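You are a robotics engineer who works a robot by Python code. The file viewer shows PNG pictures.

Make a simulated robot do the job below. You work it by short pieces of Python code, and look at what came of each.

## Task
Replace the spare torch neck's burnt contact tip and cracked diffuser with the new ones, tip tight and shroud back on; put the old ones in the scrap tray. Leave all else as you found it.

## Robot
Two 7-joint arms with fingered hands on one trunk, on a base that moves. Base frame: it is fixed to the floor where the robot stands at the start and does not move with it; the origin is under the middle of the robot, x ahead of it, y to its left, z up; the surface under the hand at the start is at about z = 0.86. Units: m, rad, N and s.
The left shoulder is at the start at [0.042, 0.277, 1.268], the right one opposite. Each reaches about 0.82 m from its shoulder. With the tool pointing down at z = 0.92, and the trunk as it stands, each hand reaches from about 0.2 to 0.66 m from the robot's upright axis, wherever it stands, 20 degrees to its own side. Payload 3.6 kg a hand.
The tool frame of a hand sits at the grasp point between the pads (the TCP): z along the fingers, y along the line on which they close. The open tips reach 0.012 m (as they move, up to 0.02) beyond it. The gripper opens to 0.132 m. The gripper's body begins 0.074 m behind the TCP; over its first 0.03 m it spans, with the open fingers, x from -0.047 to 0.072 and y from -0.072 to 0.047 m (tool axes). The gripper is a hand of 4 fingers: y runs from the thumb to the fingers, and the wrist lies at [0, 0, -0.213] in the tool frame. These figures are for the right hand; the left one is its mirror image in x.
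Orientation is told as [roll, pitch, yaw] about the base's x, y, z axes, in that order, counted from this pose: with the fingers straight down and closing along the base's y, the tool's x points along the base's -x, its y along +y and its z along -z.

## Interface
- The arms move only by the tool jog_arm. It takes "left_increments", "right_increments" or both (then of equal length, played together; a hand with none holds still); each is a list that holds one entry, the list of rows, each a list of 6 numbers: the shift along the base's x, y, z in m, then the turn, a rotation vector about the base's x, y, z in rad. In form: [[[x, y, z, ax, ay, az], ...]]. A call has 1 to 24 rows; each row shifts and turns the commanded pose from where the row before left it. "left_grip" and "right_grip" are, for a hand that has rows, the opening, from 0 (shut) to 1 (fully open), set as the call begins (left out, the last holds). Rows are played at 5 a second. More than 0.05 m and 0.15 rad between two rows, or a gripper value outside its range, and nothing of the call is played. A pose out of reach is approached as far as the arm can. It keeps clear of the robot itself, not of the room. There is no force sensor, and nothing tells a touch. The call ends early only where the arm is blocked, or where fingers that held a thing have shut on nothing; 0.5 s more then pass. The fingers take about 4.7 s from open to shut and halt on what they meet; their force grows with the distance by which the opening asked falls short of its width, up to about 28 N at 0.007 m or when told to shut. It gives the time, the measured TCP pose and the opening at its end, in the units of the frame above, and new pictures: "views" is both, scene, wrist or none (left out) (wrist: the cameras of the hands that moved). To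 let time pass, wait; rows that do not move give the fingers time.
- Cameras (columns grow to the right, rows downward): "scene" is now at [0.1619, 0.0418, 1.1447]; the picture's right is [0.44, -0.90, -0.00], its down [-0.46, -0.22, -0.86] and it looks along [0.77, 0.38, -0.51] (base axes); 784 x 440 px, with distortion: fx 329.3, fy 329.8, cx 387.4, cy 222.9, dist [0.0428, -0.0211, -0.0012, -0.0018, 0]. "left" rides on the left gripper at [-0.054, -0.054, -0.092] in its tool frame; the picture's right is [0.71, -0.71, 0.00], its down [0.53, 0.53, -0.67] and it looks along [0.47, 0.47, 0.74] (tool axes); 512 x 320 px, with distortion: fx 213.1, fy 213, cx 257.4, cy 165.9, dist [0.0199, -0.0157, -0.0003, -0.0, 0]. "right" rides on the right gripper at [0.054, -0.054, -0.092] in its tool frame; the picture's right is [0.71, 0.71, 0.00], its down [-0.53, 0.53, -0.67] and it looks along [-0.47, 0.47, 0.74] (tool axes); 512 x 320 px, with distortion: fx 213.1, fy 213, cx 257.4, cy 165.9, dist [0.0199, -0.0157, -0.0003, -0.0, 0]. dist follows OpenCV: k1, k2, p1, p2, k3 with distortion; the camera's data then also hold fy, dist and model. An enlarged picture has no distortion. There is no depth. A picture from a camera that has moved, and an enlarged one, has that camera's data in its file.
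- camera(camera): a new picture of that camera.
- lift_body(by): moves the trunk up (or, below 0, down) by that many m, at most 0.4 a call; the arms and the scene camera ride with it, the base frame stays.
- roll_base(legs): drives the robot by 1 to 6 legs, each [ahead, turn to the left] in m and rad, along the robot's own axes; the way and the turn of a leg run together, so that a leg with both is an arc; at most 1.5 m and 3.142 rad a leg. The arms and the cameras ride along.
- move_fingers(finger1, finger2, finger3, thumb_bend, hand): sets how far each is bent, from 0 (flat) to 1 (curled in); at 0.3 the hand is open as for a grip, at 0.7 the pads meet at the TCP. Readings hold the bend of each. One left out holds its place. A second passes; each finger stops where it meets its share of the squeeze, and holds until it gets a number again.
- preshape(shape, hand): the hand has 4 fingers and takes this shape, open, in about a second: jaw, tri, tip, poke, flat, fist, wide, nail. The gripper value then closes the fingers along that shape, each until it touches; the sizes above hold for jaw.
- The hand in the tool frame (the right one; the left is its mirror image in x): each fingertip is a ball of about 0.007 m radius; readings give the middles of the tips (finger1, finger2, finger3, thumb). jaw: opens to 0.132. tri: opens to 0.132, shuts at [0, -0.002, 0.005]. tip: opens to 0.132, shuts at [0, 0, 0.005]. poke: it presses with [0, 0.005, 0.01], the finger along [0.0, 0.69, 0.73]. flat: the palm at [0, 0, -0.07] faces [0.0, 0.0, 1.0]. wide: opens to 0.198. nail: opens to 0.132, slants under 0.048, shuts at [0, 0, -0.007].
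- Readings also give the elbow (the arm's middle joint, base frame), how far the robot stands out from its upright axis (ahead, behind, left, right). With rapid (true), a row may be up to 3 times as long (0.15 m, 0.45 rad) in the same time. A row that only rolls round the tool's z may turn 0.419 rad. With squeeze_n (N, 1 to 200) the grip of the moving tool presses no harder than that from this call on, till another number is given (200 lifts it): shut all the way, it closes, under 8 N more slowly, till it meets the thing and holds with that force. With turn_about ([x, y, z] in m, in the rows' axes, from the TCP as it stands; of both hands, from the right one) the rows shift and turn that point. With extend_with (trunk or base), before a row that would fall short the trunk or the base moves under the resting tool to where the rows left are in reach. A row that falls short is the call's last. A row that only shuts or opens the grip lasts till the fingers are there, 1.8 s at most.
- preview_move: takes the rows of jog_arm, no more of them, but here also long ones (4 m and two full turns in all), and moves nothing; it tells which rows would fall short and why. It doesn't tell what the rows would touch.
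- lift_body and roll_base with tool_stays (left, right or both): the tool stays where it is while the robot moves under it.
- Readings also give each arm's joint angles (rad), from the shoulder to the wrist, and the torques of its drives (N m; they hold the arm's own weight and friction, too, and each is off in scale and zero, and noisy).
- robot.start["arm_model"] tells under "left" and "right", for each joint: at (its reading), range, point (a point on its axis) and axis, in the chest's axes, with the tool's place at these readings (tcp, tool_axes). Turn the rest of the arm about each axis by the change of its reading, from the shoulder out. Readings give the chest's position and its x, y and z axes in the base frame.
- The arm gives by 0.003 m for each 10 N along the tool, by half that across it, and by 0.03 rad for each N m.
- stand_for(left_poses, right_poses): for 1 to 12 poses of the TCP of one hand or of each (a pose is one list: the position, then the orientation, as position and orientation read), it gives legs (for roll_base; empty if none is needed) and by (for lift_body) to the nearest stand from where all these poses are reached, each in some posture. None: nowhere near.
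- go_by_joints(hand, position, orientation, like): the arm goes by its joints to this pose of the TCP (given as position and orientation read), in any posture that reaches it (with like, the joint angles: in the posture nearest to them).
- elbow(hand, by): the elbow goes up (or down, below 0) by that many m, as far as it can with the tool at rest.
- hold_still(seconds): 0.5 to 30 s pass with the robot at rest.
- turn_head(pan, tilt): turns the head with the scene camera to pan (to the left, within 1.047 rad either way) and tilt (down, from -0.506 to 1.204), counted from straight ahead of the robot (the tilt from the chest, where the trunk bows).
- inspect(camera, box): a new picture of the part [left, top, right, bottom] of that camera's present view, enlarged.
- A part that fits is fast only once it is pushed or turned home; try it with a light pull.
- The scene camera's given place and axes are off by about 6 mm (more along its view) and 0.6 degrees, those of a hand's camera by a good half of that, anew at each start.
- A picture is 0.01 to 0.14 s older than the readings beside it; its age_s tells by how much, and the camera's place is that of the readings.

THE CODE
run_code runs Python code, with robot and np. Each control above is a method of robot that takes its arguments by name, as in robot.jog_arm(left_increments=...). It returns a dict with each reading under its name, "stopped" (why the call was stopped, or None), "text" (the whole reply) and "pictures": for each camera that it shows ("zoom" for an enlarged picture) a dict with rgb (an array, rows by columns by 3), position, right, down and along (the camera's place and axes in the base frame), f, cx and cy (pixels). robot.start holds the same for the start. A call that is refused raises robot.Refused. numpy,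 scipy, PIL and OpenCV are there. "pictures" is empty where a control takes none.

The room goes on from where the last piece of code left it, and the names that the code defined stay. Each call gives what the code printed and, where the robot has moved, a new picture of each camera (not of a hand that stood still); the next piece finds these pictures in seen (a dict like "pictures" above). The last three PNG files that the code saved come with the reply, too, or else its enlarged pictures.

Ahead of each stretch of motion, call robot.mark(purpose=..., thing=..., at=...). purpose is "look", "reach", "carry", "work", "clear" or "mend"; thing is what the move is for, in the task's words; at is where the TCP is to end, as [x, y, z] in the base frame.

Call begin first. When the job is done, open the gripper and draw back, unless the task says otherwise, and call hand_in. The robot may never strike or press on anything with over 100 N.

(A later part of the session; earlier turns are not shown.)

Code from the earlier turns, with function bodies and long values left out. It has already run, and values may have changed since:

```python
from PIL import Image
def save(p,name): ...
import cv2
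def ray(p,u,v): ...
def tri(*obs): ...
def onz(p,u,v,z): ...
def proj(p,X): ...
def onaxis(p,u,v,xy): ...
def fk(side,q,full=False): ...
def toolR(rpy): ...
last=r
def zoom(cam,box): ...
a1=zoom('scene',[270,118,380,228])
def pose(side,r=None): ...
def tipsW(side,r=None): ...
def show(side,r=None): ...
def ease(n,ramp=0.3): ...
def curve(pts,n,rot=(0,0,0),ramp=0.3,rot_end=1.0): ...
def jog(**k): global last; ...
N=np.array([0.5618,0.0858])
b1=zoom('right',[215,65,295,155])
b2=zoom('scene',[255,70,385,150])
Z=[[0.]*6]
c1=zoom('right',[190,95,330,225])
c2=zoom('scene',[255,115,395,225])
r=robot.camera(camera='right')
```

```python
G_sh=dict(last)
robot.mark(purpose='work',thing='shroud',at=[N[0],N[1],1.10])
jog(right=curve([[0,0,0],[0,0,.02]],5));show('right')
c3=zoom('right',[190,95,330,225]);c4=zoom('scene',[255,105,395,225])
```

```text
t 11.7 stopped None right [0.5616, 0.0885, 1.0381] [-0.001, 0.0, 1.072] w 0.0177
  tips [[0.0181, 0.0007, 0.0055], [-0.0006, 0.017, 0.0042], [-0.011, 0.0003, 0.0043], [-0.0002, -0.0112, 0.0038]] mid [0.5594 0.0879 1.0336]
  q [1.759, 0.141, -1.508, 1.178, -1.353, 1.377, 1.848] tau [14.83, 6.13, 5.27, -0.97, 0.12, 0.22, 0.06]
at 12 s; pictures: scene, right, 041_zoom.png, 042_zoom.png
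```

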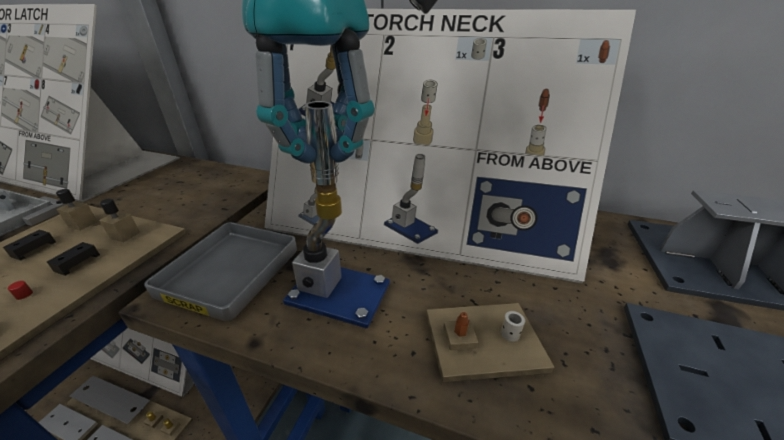

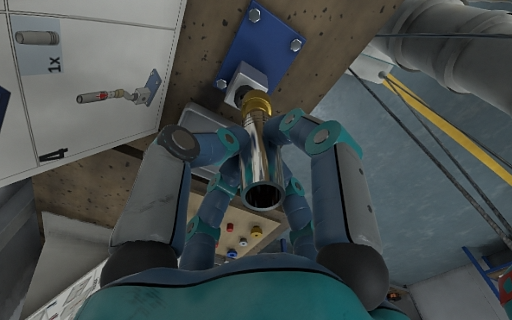

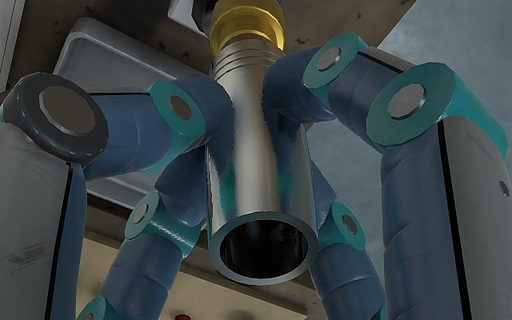

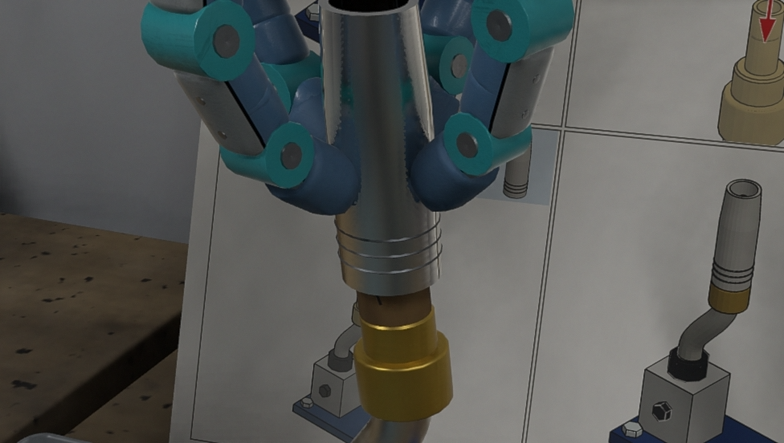

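```python
rp,ro=pose('right');lp,lo=pose('left')
PARK=np.array([0.52,-0.25,1.15])
up=[[0,0,d,0,0,0] for d in (.006,.013,.018,.02)]
p1=rp+[0,0,.057]
rr=up+curve([p1,p1+[0,0,.06],PARK],12,rot=(0,0,-.41),ramp=.2)+Z*2
ll=Z*7+curve([lp,[N[0],N[1]+.01,1.15],[N[0],N[1],1.075]],11,rot=(0,0,-1.0))
robot.mark(purpose='carry',thing='shroud',at=PARK.tolist())
jog(right=rr,left=ll,left_grip=0.26);show('right');show('left')
d1=zoom('scene',[265,100,385,225]);d2=zoom('left',[205,65,305,165])
u,v=proj(robot.camera(camera='right')['pictures']['right'],[N[0],N[1],1.02]);d3=zoom('right',[u-42,v-27,u+42,v+27])
```

```text
t 15.7 stopped None right [0.5203, -0.2536, 1.1507] [0.001, 0.008, 0.666] w 0.0178
  tips [[0.0181, 0.0007, 0.0055], [-0.0006, 0.017, 0.0042], [-0.011, 0.0003, 0.0043], [-0.0002, -0.0112, 0.0038]] mid [ 0.518  -0.2533  1.1463]
  q [1.716, 1.281, -1.41, 2.053, -1.234, 1.513, 2.016] tau [12.72, 2.68, 5.42, -1.38, 0.08, 0.16, 0.11]
t 15.7 stopped None left [0.5613, 0.0874, 1.0745] [0.0, 0.005, -2.299] w 0.033
  tips [[-0.0241, -0.0004, 0.006], [0.0008, 0.0239, 0.0064], [0.0244, 0.0004, 0.0066], [-0.0003, -0.0232, 0.0054]] mid [0.5616 0.0875 1.0684]
  q [1.431, 0.632, -1.133, 1.728, -1.593, 1.684, -2.505] tau [14.0, 4.41, 5.78, -1.18, -0.14, -0.07, 0.05]
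at 16 s; pictures: scene, right, left, 045_zoom.png, 046_zoom.png, 048_zoom.png
```

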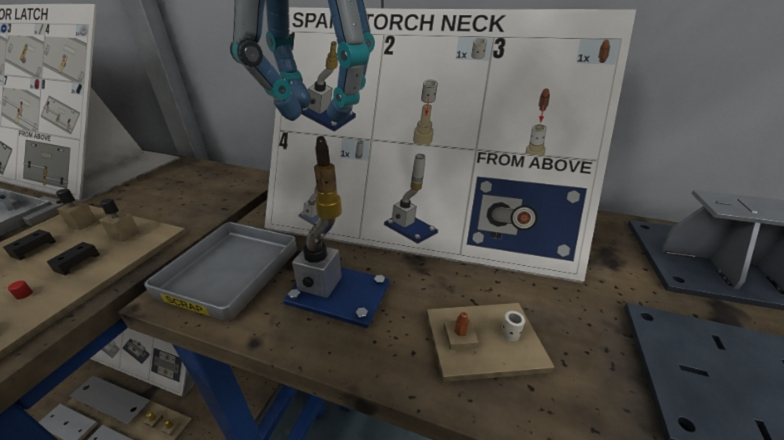

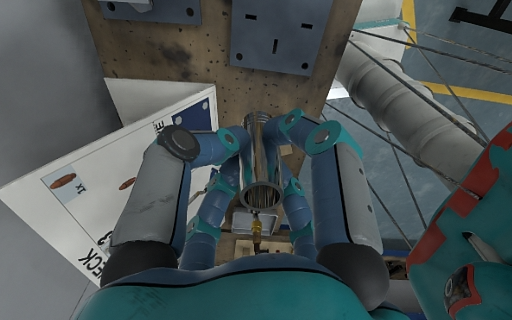

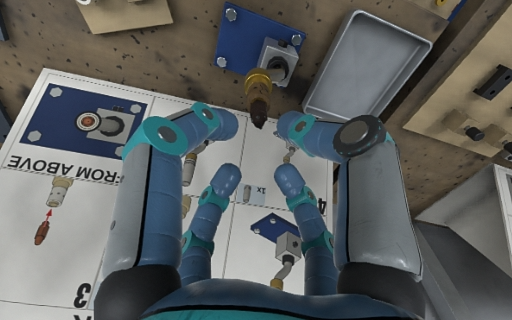

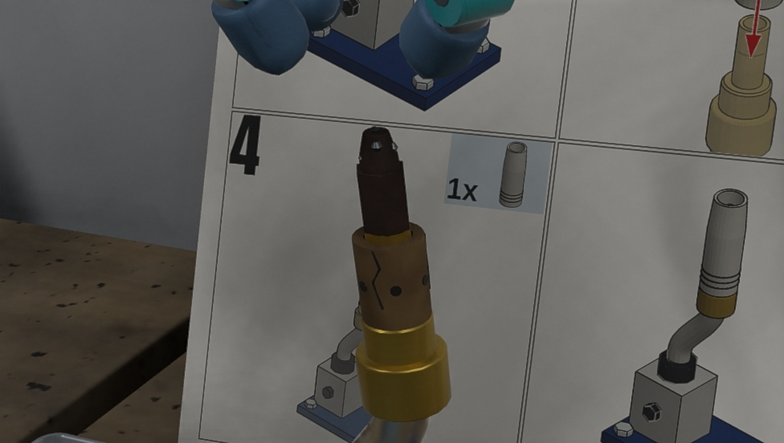

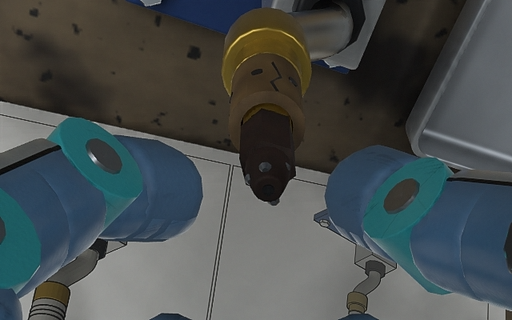

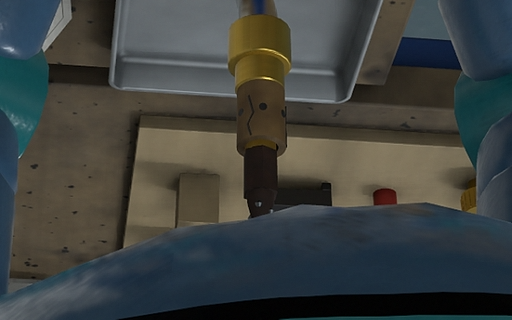

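```python
def bright(p,name,g=0.5,s=1):
    im=(255*(p['rgb']/255.)**g).astype(np.uint8)
    if s!=1: im=cv2.resize(im,None,fx=s,fy=s,interpolation=cv2.INTER_CUBIC)
    Image.fromarray(im).save(name)
SB=[275,125,375,200]
e1=zoom('scene',SB);e2=zoom('left',[225,80,295,133])
bright(e1,'e1.png',.5,2);bright(e2,'e2.png',.5,2)
```

```text
at 16 s; pictures: e1.png, e2.png
```

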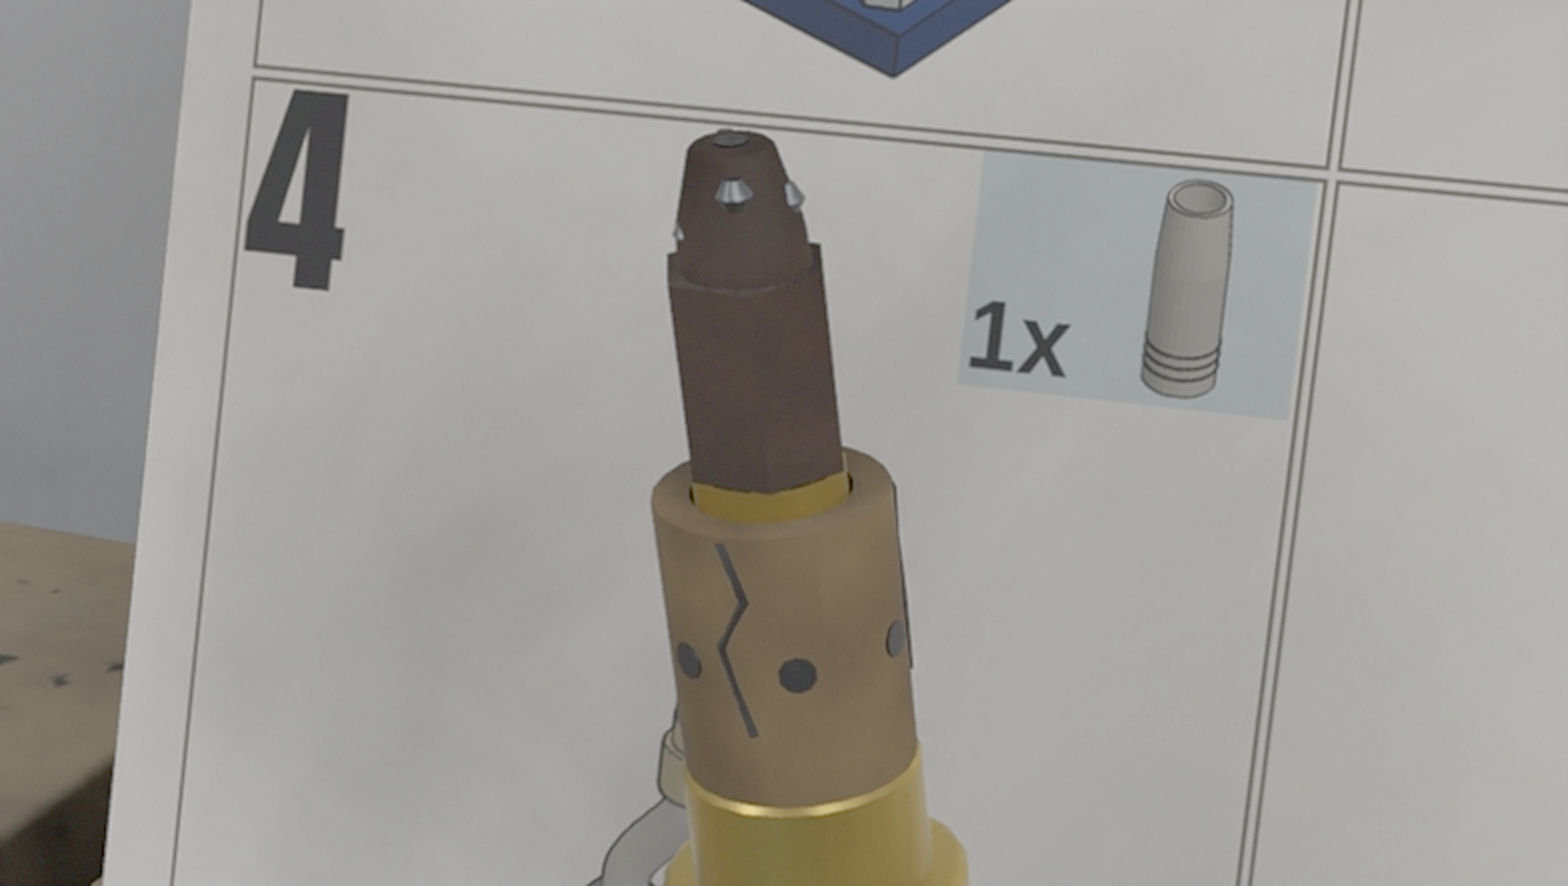

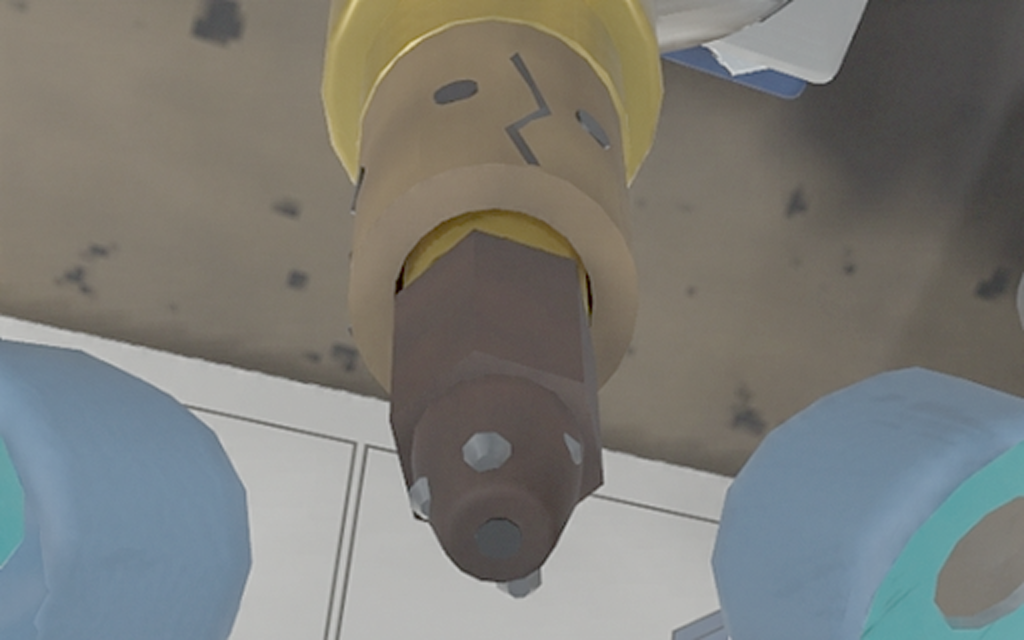

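```python
h=lambda p,u,v:(p,(u-.5)/2,(v-.5)/2)
print(tri(h(e1,730,138),h(e2,497,538)),tri(h(e1,730,138),(b1,254.5,229)),tri(h(e2,497,538),(b1,254.5,229)),tri(h(e1,730,138),h(e2,497,538),(b1,254.5,229)))
print('hole',tri(h(e1,797,675),h(e2,455,92)))
N=np.array([0.5616,0.0862])
for n,uv in [('top',(730,138)),('hex top',(745,262)),('hex bot',(767,463)),('hexL',(692,485)),('hexR',(843,473)),('difL',(652,500)),('difR',(893,482)),('seatL',(684,770)),('seatR',(920,750))]: print(n,onaxis(*h(e1,*uv),N))
print([onaxis(d3,*uv,N) for uv in [(237,135),(287,135),(227,50),(291,50)]])
```

```text
(array([0.5593, 0.0859, 1.0429]), [0.0007, 0.0007]) (array([0.5614, 0.0867, 1.0428]), [0.001, 0.001]) (array([0.5606, 0.0874, 1.0417]), [0.0011, 0.0011]) (array([0.5606, 0.0866, 1.0424]), [0.001, 0.0012, 0.0014])
hole (array([0.5497, 0.0828, 1.0061]), [0.0007, 0.0007])
top (1.0422, -0.0003)
hex top (1.033, -0.0004)
hex bot (1.0175, -0.0002)
hexL (1.0163, 0.0054)
hexR (1.0162, -0.0057)
difL (1.0154, 0.0084)
difR (1.0153, -0.0093)
seatL (0.9929, 0.0087)
seatR (0.9927, -0.0093)
[(1.0105, -0.0075), (1.0107, 0.0103), (0.9762, -0.0116), (0.9763, 0.0124)]
at 16 s; pictures: none, as the robot has not moved
```

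```python
def overlay(p,pts,name,rad=0.007,s=2,g=.7):
    im=(255*(p['rgb']/255.)**g).astype(np.uint8);im=cv2.resize(im,None,fx=s,fy=s,interpolation=cv2.INTER_CUBIC)
    for X in pts:
        u,v=proj(p,X)*s+(s-1)/2;rr=p['f']*rad/((X-p['position'])@p['along'])*s
        cv2.circle(im,(int(round(u)),int(round(v))),int(rr),(255,0,0),1);cv2.circle(im,(int(round(u)),int(round(v))),2,(255,255,0),-1)
    Image.fromarray(im).save(name)
f1=zoom('left',[185,95,335,205]);overlay(f1,tipsW('left'),'f1.png')
f2=zoom('scene',[255,70,385,150]);overlay(f2,tipsW('left'),'f2.png',s=1)
```

```text
at 16 s; pictures: f1.png, f2.png
```

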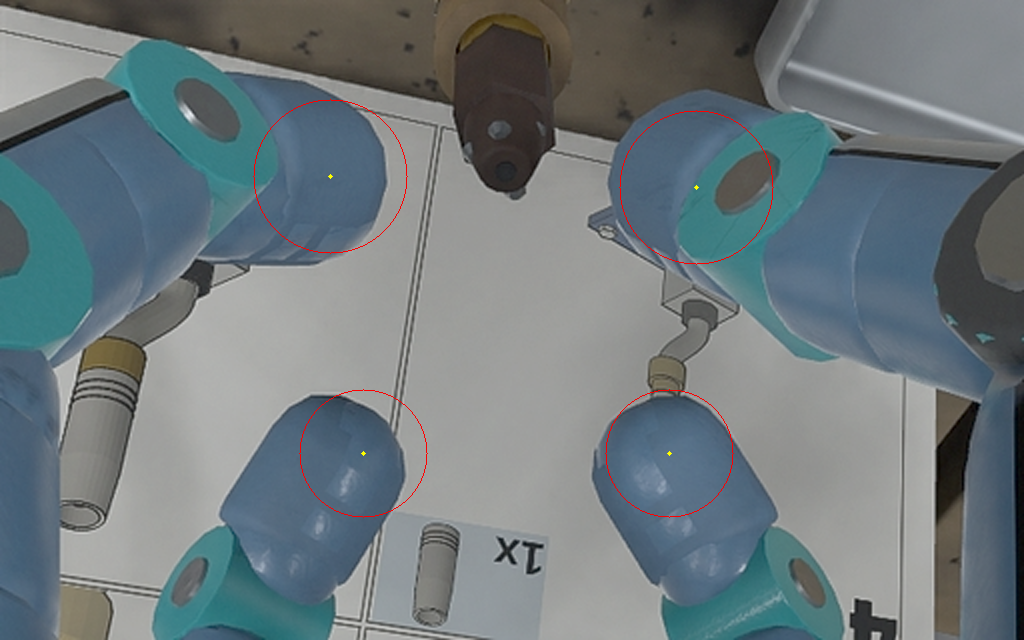

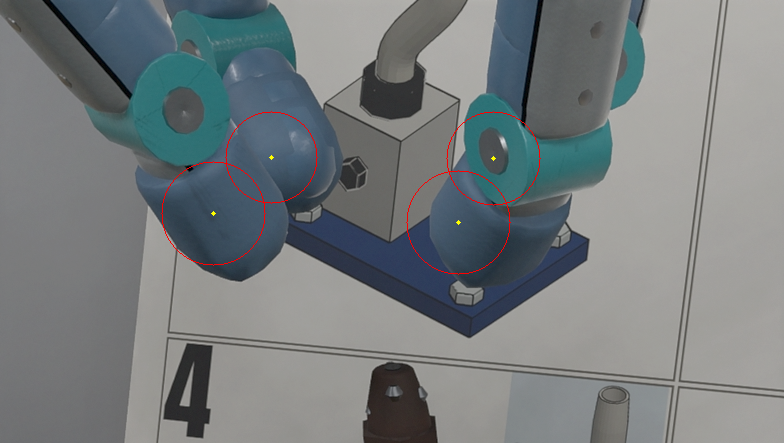

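```python
robot.mark(purpose='reach',thing='burnt contact tip',at=[0.5602,0.0885,1.032])
jog(left=curve([[0,0,0],[-.001,.001,-.0425]],5,rot=(0,-.003,-.29)));show('left')
RB=[215,200,299,256]
g1=zoom('scene',[265,100,385,225]);g2=zoom('right',RB);g3=zoom('left',[185,95,335,215])
overlay(g1,tipsW('left'),'g1.png',s=1);overlay(g2,tipsW('left'),'g2.png');overlay(g3,tipsW('left'),'g3.png')
```

```text
t 17.2 stopped None left [0.5608, 0.0869, 1.0307] [0.0, 0.008, -2.586] w 0.033
  tips [[-0.0241, -0.0004, 0.006], [0.0008, 0.0239, 0.0064], [0.0244, 0.0004, 0.0066], [-0.0003, -0.0232, 0.0054]] mid [0.5611 0.0869 1.0246]
  q [1.37, 0.62, -1.189, 1.74, -1.665, 1.618, -2.787] tau [13.72, 5.25, 5.91, -0.38, -0.11, -0.06, 0.09]
at 17 s; pictures: scene, left, g1.png, g2.png, g3.png
```

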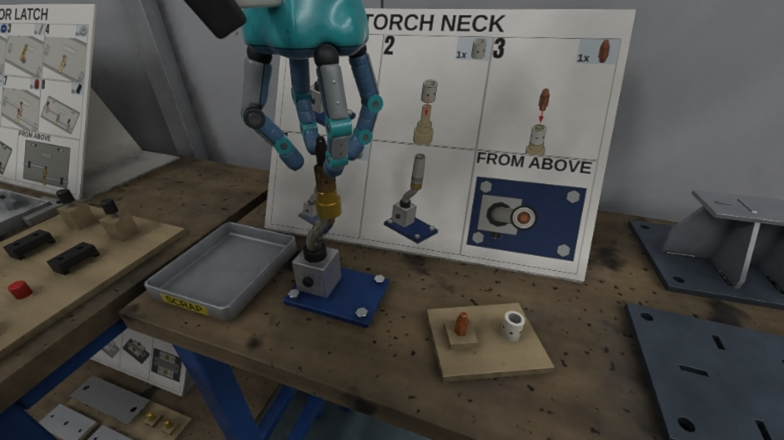

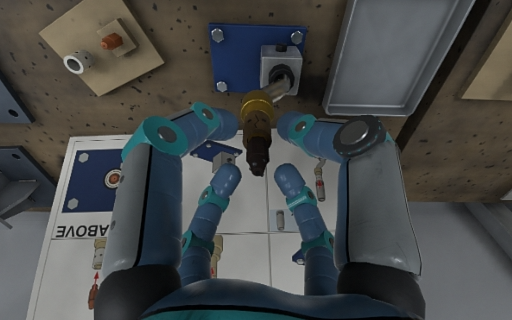

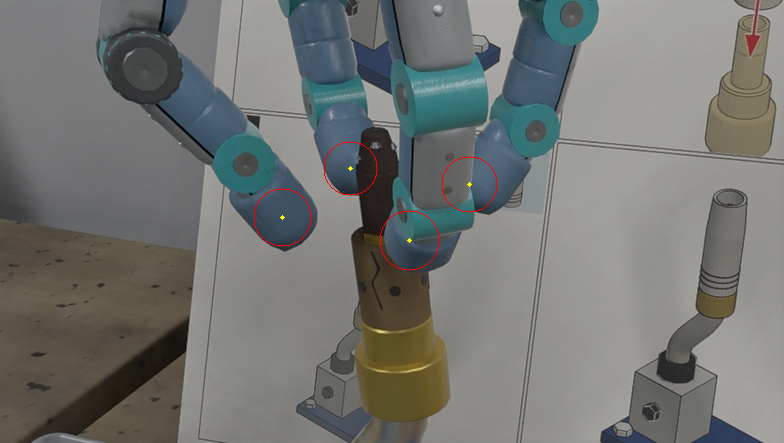

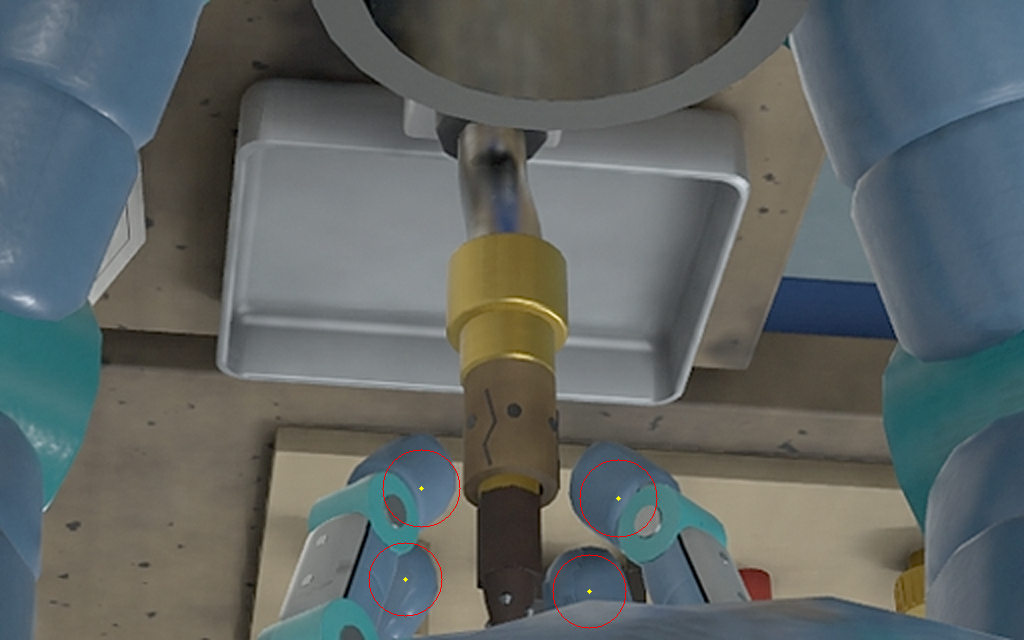

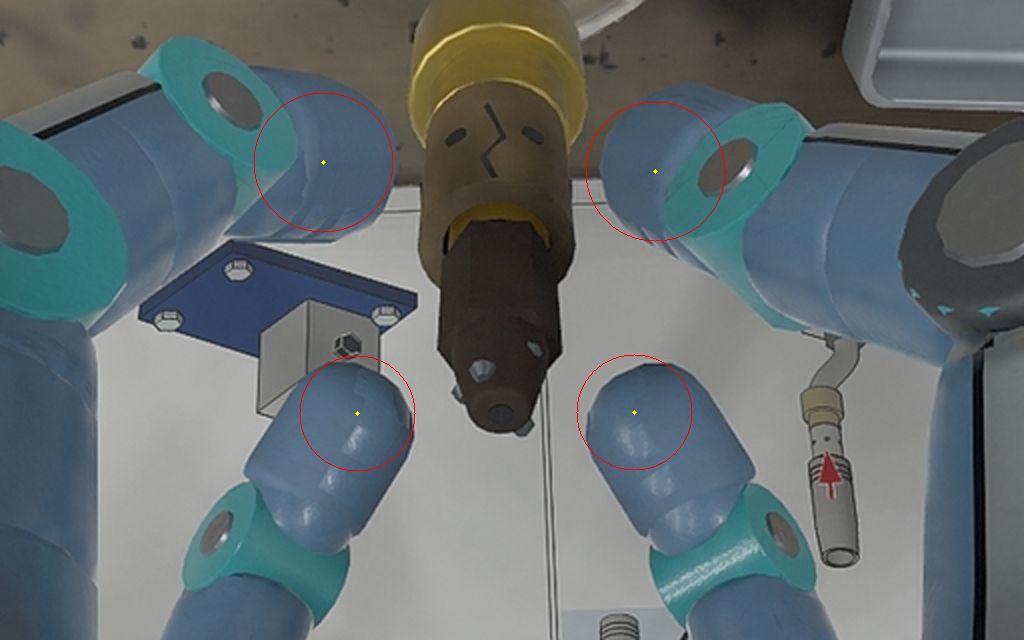

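```python
CAMT={'left':np.array([-0.054,-0.054,-0.092]),'right':np.array([0.054,-0.054,-0.092])}
def fkW(side,r=None):
    r=r or last;P,A=fk(side,r[side+'_joint angles']);C=np.array(r['chest axes']).T
    return (np.array(r['chest position'])+C@P).round(4)
print(fkW('left'),g3['position']-toolR(pose('left')[1])@CAMT['left'])
jog(left=[[-.0005,0,.002,0,-.004,0]]+Z*2,left_grip=0.0);show('left');print(fkW('left'))
LB=[185,95,335,215]
g1=zoom('scene',[265,100,385,225]);g3=zoom('left',LB)
print(g3['position']-toolR(pose('left')[1])@CAMT['left'])
bright(g1,'g1.png',.7);bright(g3,'g3.png',.7,2)
```

```text
[0.5591 0.0869 1.0337] [0.56058371 0.08759167 1.03123494]
t 18.3 stopped None left [0.5596, 0.0865, 1.0351] [0.001, 0.008, -2.585] w 0.0029
  tips [[-0.0116, 0.0002, 0.0068], [-0.0003, 0.0107, 0.0074], [0.0096, 0.0001, 0.007], [-0.0004, -0.0104, 0.0055]] mid [0.5592 0.086  1.0284]
  q [1.375, 0.623, -1.185, 1.745, -1.66, 1.623, -2.784] tau [13.08, 4.98, 5.51, -0.58, -0.02, 0.0, 0.05]
[0.5584 0.0873 1.0375]
[0.5595489  0.08698834 1.03378898]
at 18 s; pictures: scene, left, g1.png, g3.png
```

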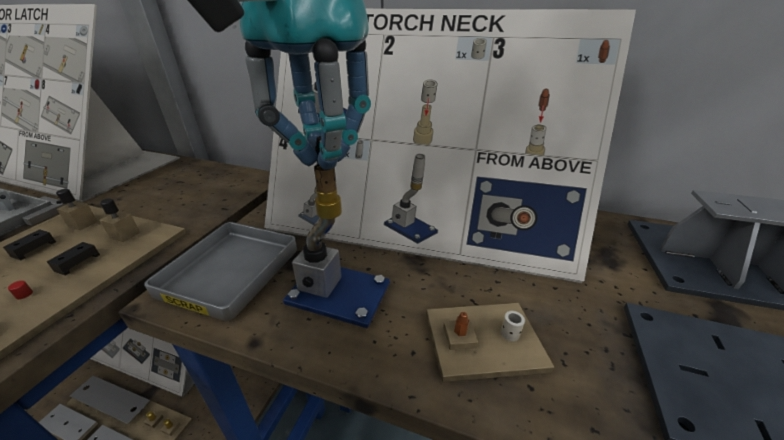

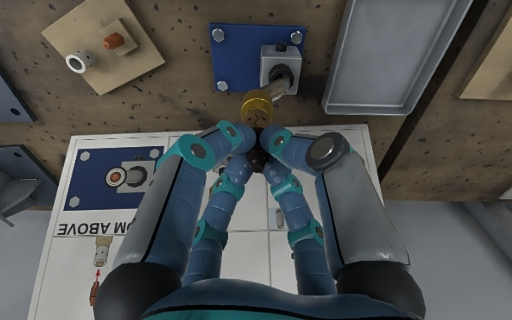

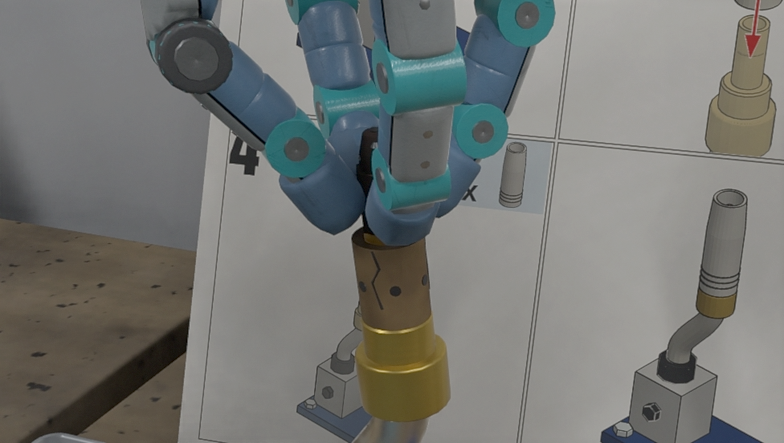

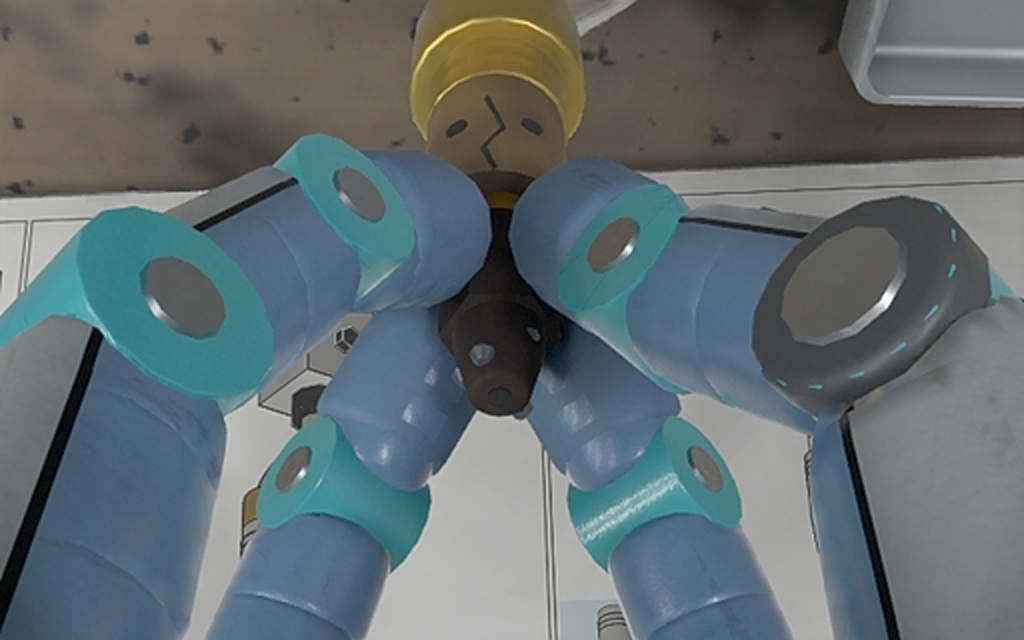

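```python
robot.mark(purpose='work',thing='burnt contact tip',at=[0.5596,0.087,1.035])
def roll(a,mx=.4,ramp=.2):
    n=2
    while np.diff(ease(n,ramp)).max()*abs(a)>mx: n+=1
    return [[0,0,0,0,0,float(d*a)] for d in np.diff(ease(n,ramp))]
def look(side='left',sb=[265,100,385,225]):
    global g1,g3
    g1=zoom('scene',sb);g3=zoom(side,LB)
    print('cam tcp',(g3['position']-toolR(pose(side)[1])@CAMT[side]).round(4),'fk',fkW(side))
    bright(g1,'g1.png',.7);bright(g3,'g3.png',.7,2)
jog(left=roll(1.3,.25));show('left');look()
```

```text
t 20.2 stopped None left [0.5585, 0.0875, 1.0335] [0.001, 0.011, -1.285] w 0.0079
  tips [[-0.0087, 0.0003, 0.0045], [-0.0004, 0.0094, 0.005], [0.009, -0.0005, 0.0045], [-0.0008, -0.0094, 0.0057]] mid [0.5585 0.0873 1.0286]
  q [1.353, 0.607, -1.157, 1.735, -1.676, 1.656, -1.491] tau [14.92, 4.84, 7.93, -0.9, -0.3, -0.05, 0.07]
cam tcp [0.5588 0.0876 1.0333] fk [0.5585 0.0872 1.0361]
at 20 s; pictures: scene, left, g1.png, g3.png
```

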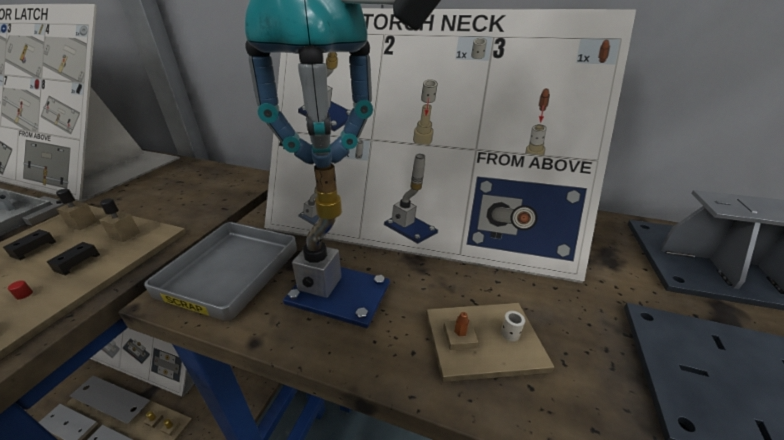

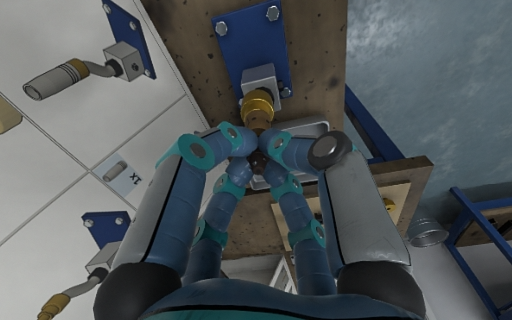

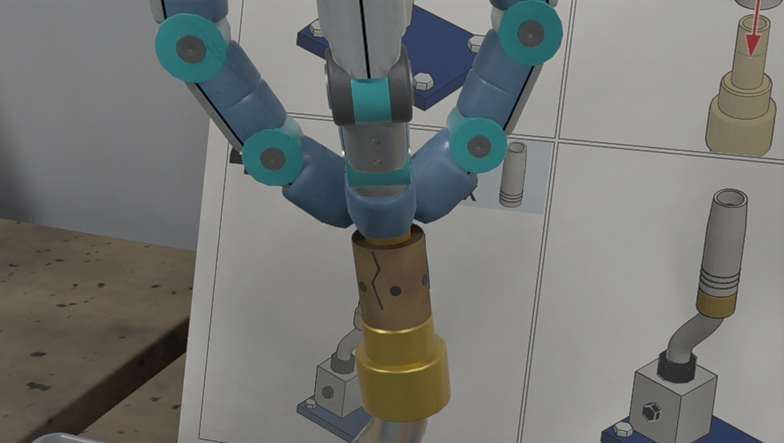

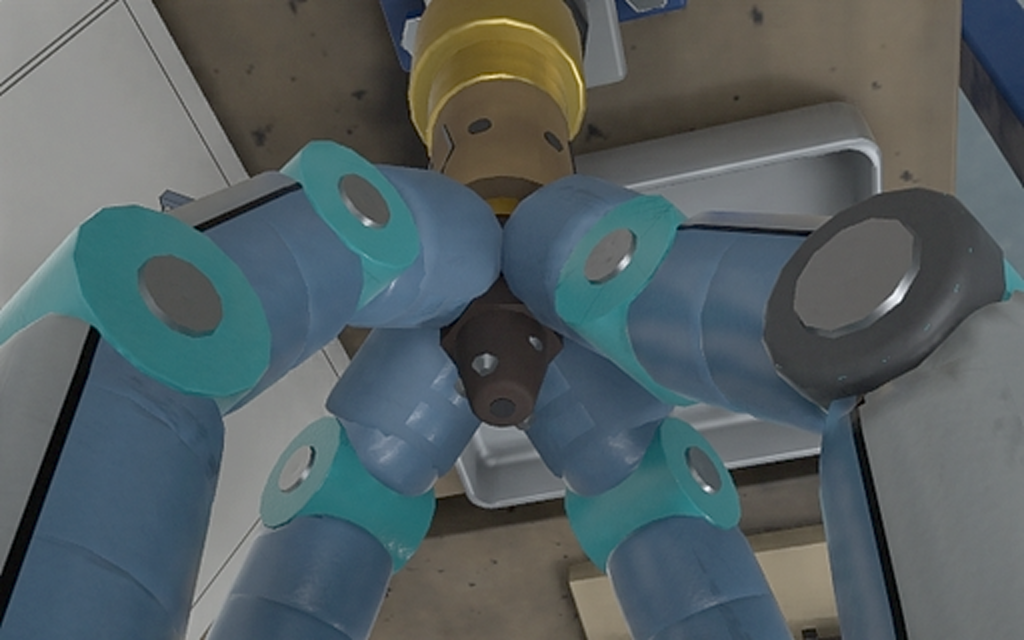

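```python
jog(left=roll(4.3,.41,.12));show('left');look()
g2=zoom('right',RB);bright(g2,'g2.png',.7,2)
```

```text
t 23.1 stopped None left [0.5602, 0.0873, 1.0338] [0.006, 0.004, 3.017] w 0.0081
  tips [[-0.0087, 0.0003, 0.0045], [-0.0004, 0.0094, 0.005], [0.0095, 0.0001, 0.003], [0.0005, -0.0091, 0.0038]] mid [0.5604 0.0871 1.0297]
  q [1.274, 0.581, -1.056, 1.744, -1.742, 1.726, 2.798] tau [13.89, 5.61, 6.61, -0.88, -0.64, 0.25, 0.09]
cam tcp [0.5586 0.0865 1.0343] fk [0.5581 0.0869 1.0361]
at 23 s; pictures: scene, left, g1.png, g3.png, g2.png
```

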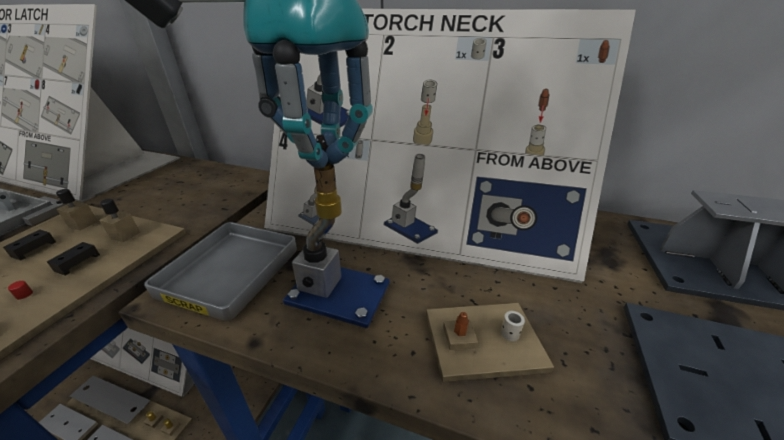

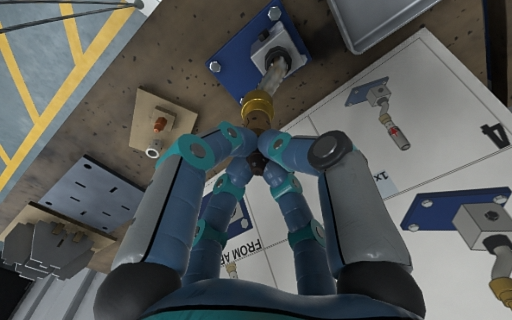

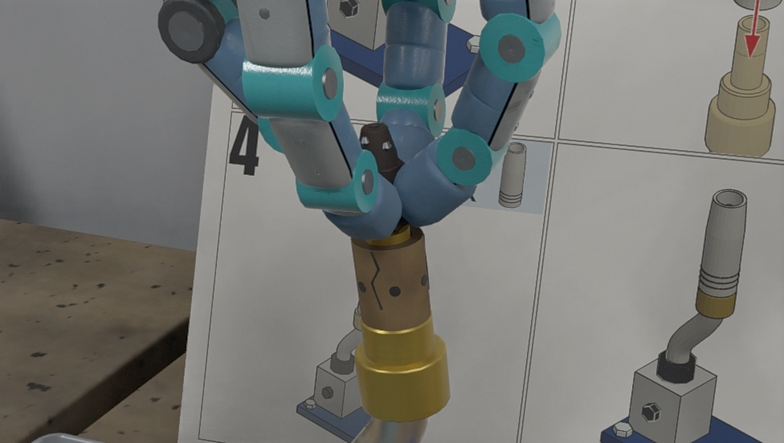

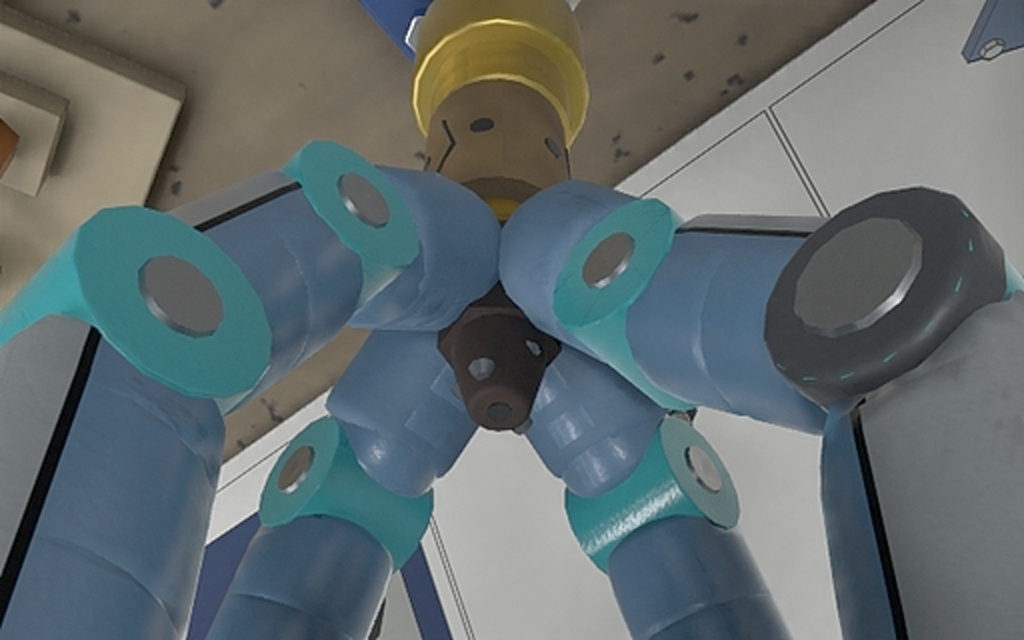

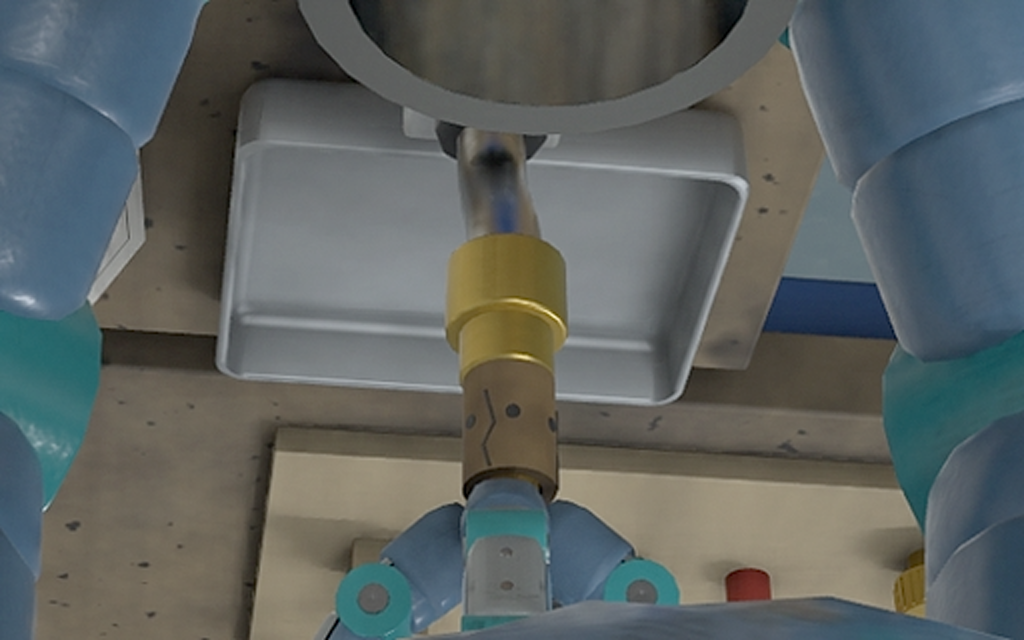

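```python
jog(left=Z+roll(-5.6,.415,.08),left_grip=0.17);show('left')
e3=zoom('scene',SB);bright(e3,'e3.png',.6,1)
jog(left=Z+roll(5.4,.415,.08)+[[0,0,.0015,0,0,.14],[0,0,.002,0,0,.06]],left_grip=0.0);show('left');look()
```

```text
t 27.6 stopped None left [0.5593, 0.0876, 1.0352] [0.001, 0.003, -2.588] w 0.0228
  tips [[-0.0181, -0.0004, 0.0048], [-0.0002, 0.0182, 0.0055], [0.0179, -0.0002, 0.0045], [0.0002, -0.0172, 0.004]] mid [0.5593 0.0875 1.0305]
  q [1.419, 0.642, -1.244, 1.749, -1.62, 1.569, -2.782] tau [13.73, 4.94, 6.08, -1.12, -0.1, 0.04, 0.1]
t 32.5 stopped None left [0.5593, 0.0884, 1.0354] [0.0, 0.0, 3.017] w 0.0066
  tips [[-0.0088, 0.0001, 0.0035], [0.0001, 0.0112, 0.004], [0.0092, -0.0004, 0.0054], [0.0001, -0.0069, 0.0033]] mid [0.5593 0.0874 1.0314]
  q [1.292, 0.588, -1.08, 1.74, -1.728, 1.716, 2.803] tau [15.25, 2.94, 7.98, 0.12, -0.06, -0.81, 0.07]
cam tcp [0.5572 0.0885 1.0341] fk [0.559  0.0892 1.0376]
at 32 s; pictures: scene, e3.png, g1.png, g3.png
```

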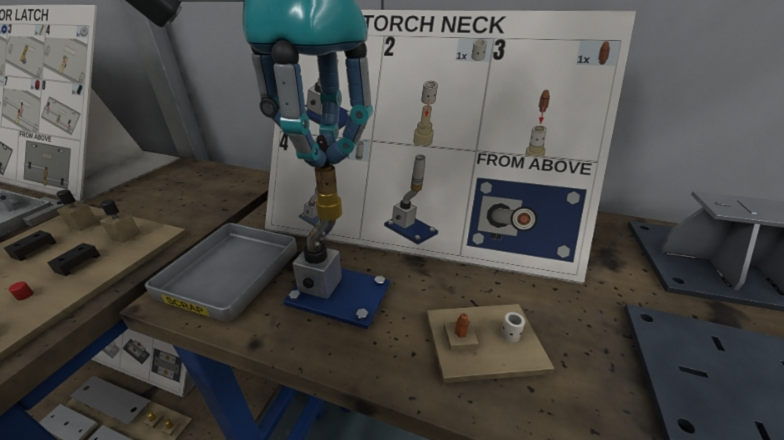

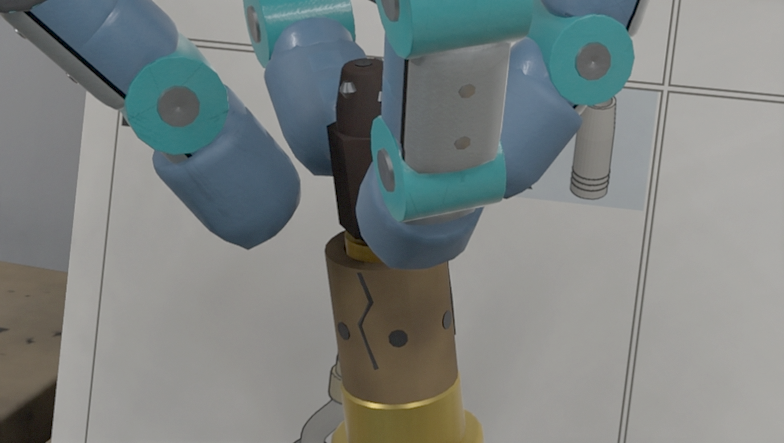

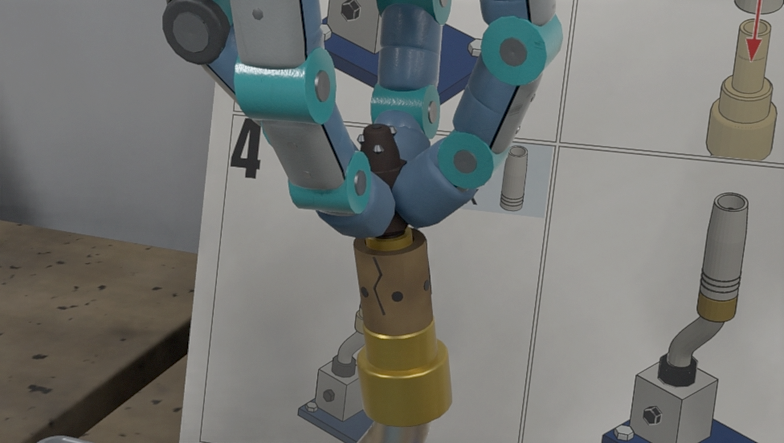

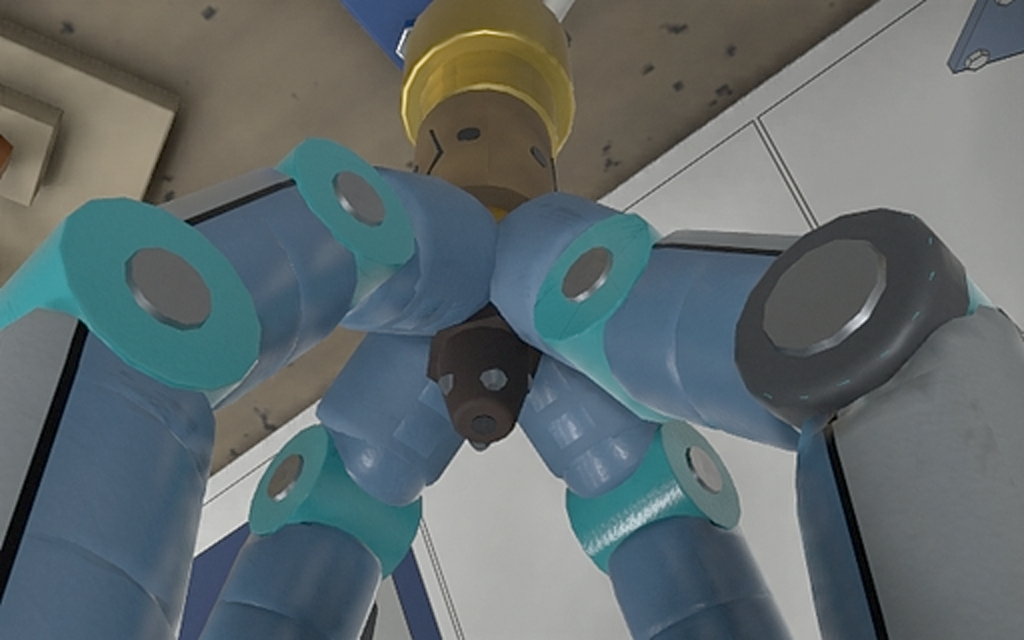

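```python
print(last['chest position'],last['chest axes'],last['robot x, y, heading'],g1['position'],g1['along'],d1['position'],d1['along'])
jog(left=Z+roll(-5.6,.415,.08),left_grip=0.17);show('left');look(sb=SB)
print(last['chest position'],last['chest axes'],last['robot x, y, heading'],g1['position'],g1['along'])
```

```text
[0.1334, 0.0005, 1.2499] [[1.0, 0.0019, -0.0076], [-0.0019, 1.0, -0.0004], [0.0076, 0.0005, 1.0]] [0.1306, -0.002, 0.006] [0.2998 0.0083 1.1398] [ 0.8227  0.0691 -0.5643] [0.2996 0.008  1.1383] [ 0.8228  0.0693 -0.5641]
t 37.0 stopped None left [0.5597, 0.0873, 1.0383] [0.008, 0.004, -2.583] w 0.0216
  tips [[-0.0183, 0.0, 0.0047], [0.0004, 0.018, 0.0049], [0.0172, 0.0001, 0.0057], [-0.0005, -0.0179, 0.0059]] mid [0.5595 0.0871 1.033 ]
  q [1.424, 0.646, -1.244, 1.749, -1.616, 1.566, -2.78] tau [12.85, 4.06, 5.91, -1.11, -0.18, -0.07, 0.09]
cam tcp [0.5582 0.0865 1.038 ] fk [0.5589 0.0874 1.0416]
[0.1332, -0.0, 1.25] [[1.0, 0.0019, -0.0074], [-0.0019, 1.0, 0.0], [0.0074, 0.0, 1.0]] [0.1306, -0.002, 0.006] [0.2996 0.0079 1.1399] [ 0.8228  0.0693 -0.5641]
at 37 s; pictures: scene, left, g1.png, g3.png
```

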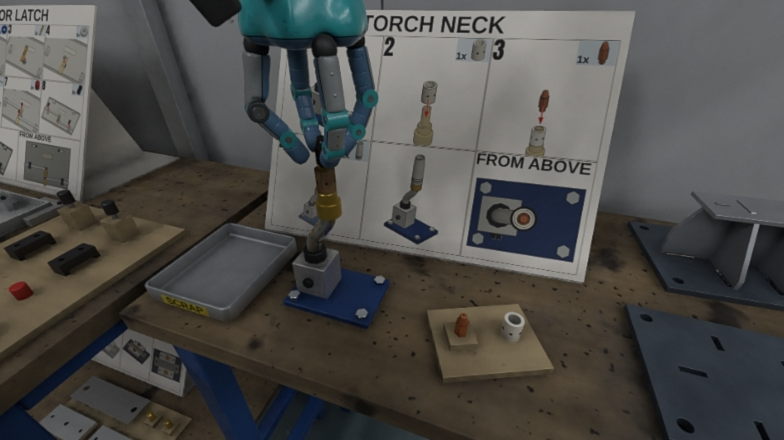

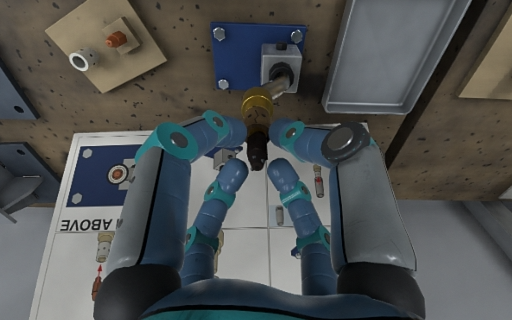

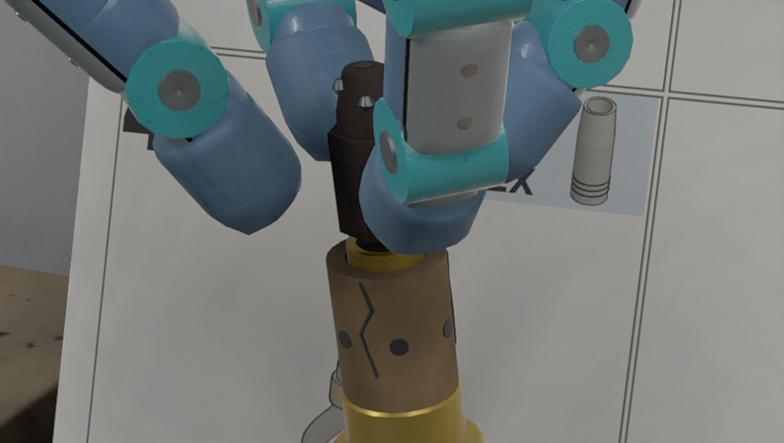

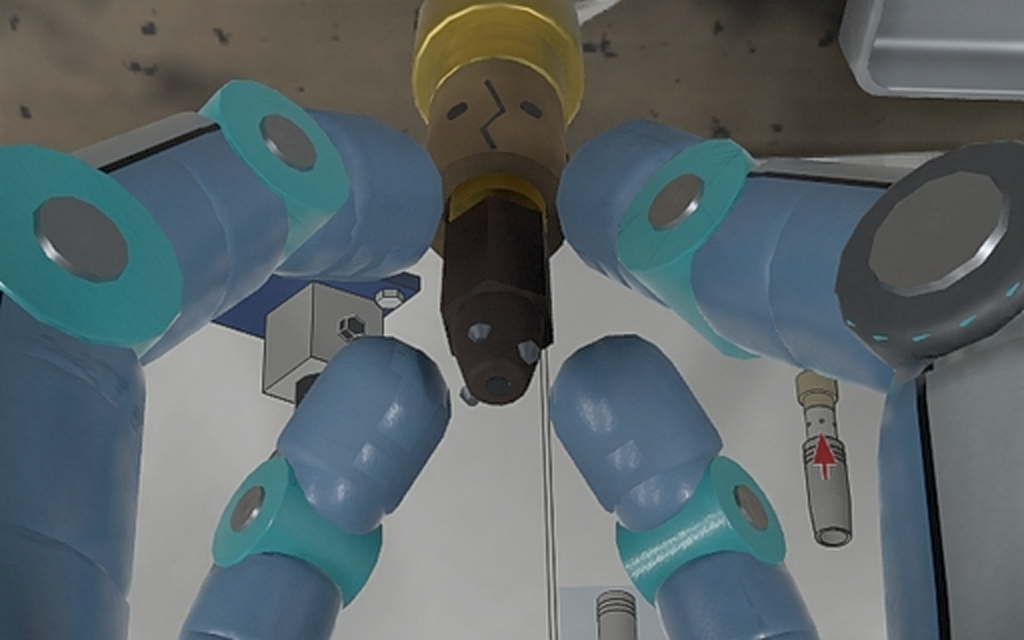

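```python
jog(left=[[0,0,-.0015,0,0,0]]+Z+roll(5.4,.415,.08)+[[0,0,.0015,0,0,.14],[0,0,.0015,0,0,.06]],left_grip=0.0);show('left');look(sb=SB)
```

```text
t 41.3 stopped None left [0.5601, 0.0864, 1.0365] [0.004, 0.003, 3.016] w 0.0058
  tips [[-0.0098, 0.0006, 0.0061], [0.0002, 0.0087, 0.0052], [0.0077, 0.0002, 0.0043], [0.0004, -0.0087, 0.0056]] mid [0.5597 0.0862 1.0312]
  q [1.293, 0.586, -1.072, 1.738, -1.724, 1.717, 2.8] tau [15.48, 5.13, 8.16, 0.6, -0.07, -0.09, 0.11]
cam tcp [0.5593 0.0862 1.036 ] fk [0.559  0.0874 1.0385]
at 41 s; pictures: scene, left, g1.png, g3.png
```

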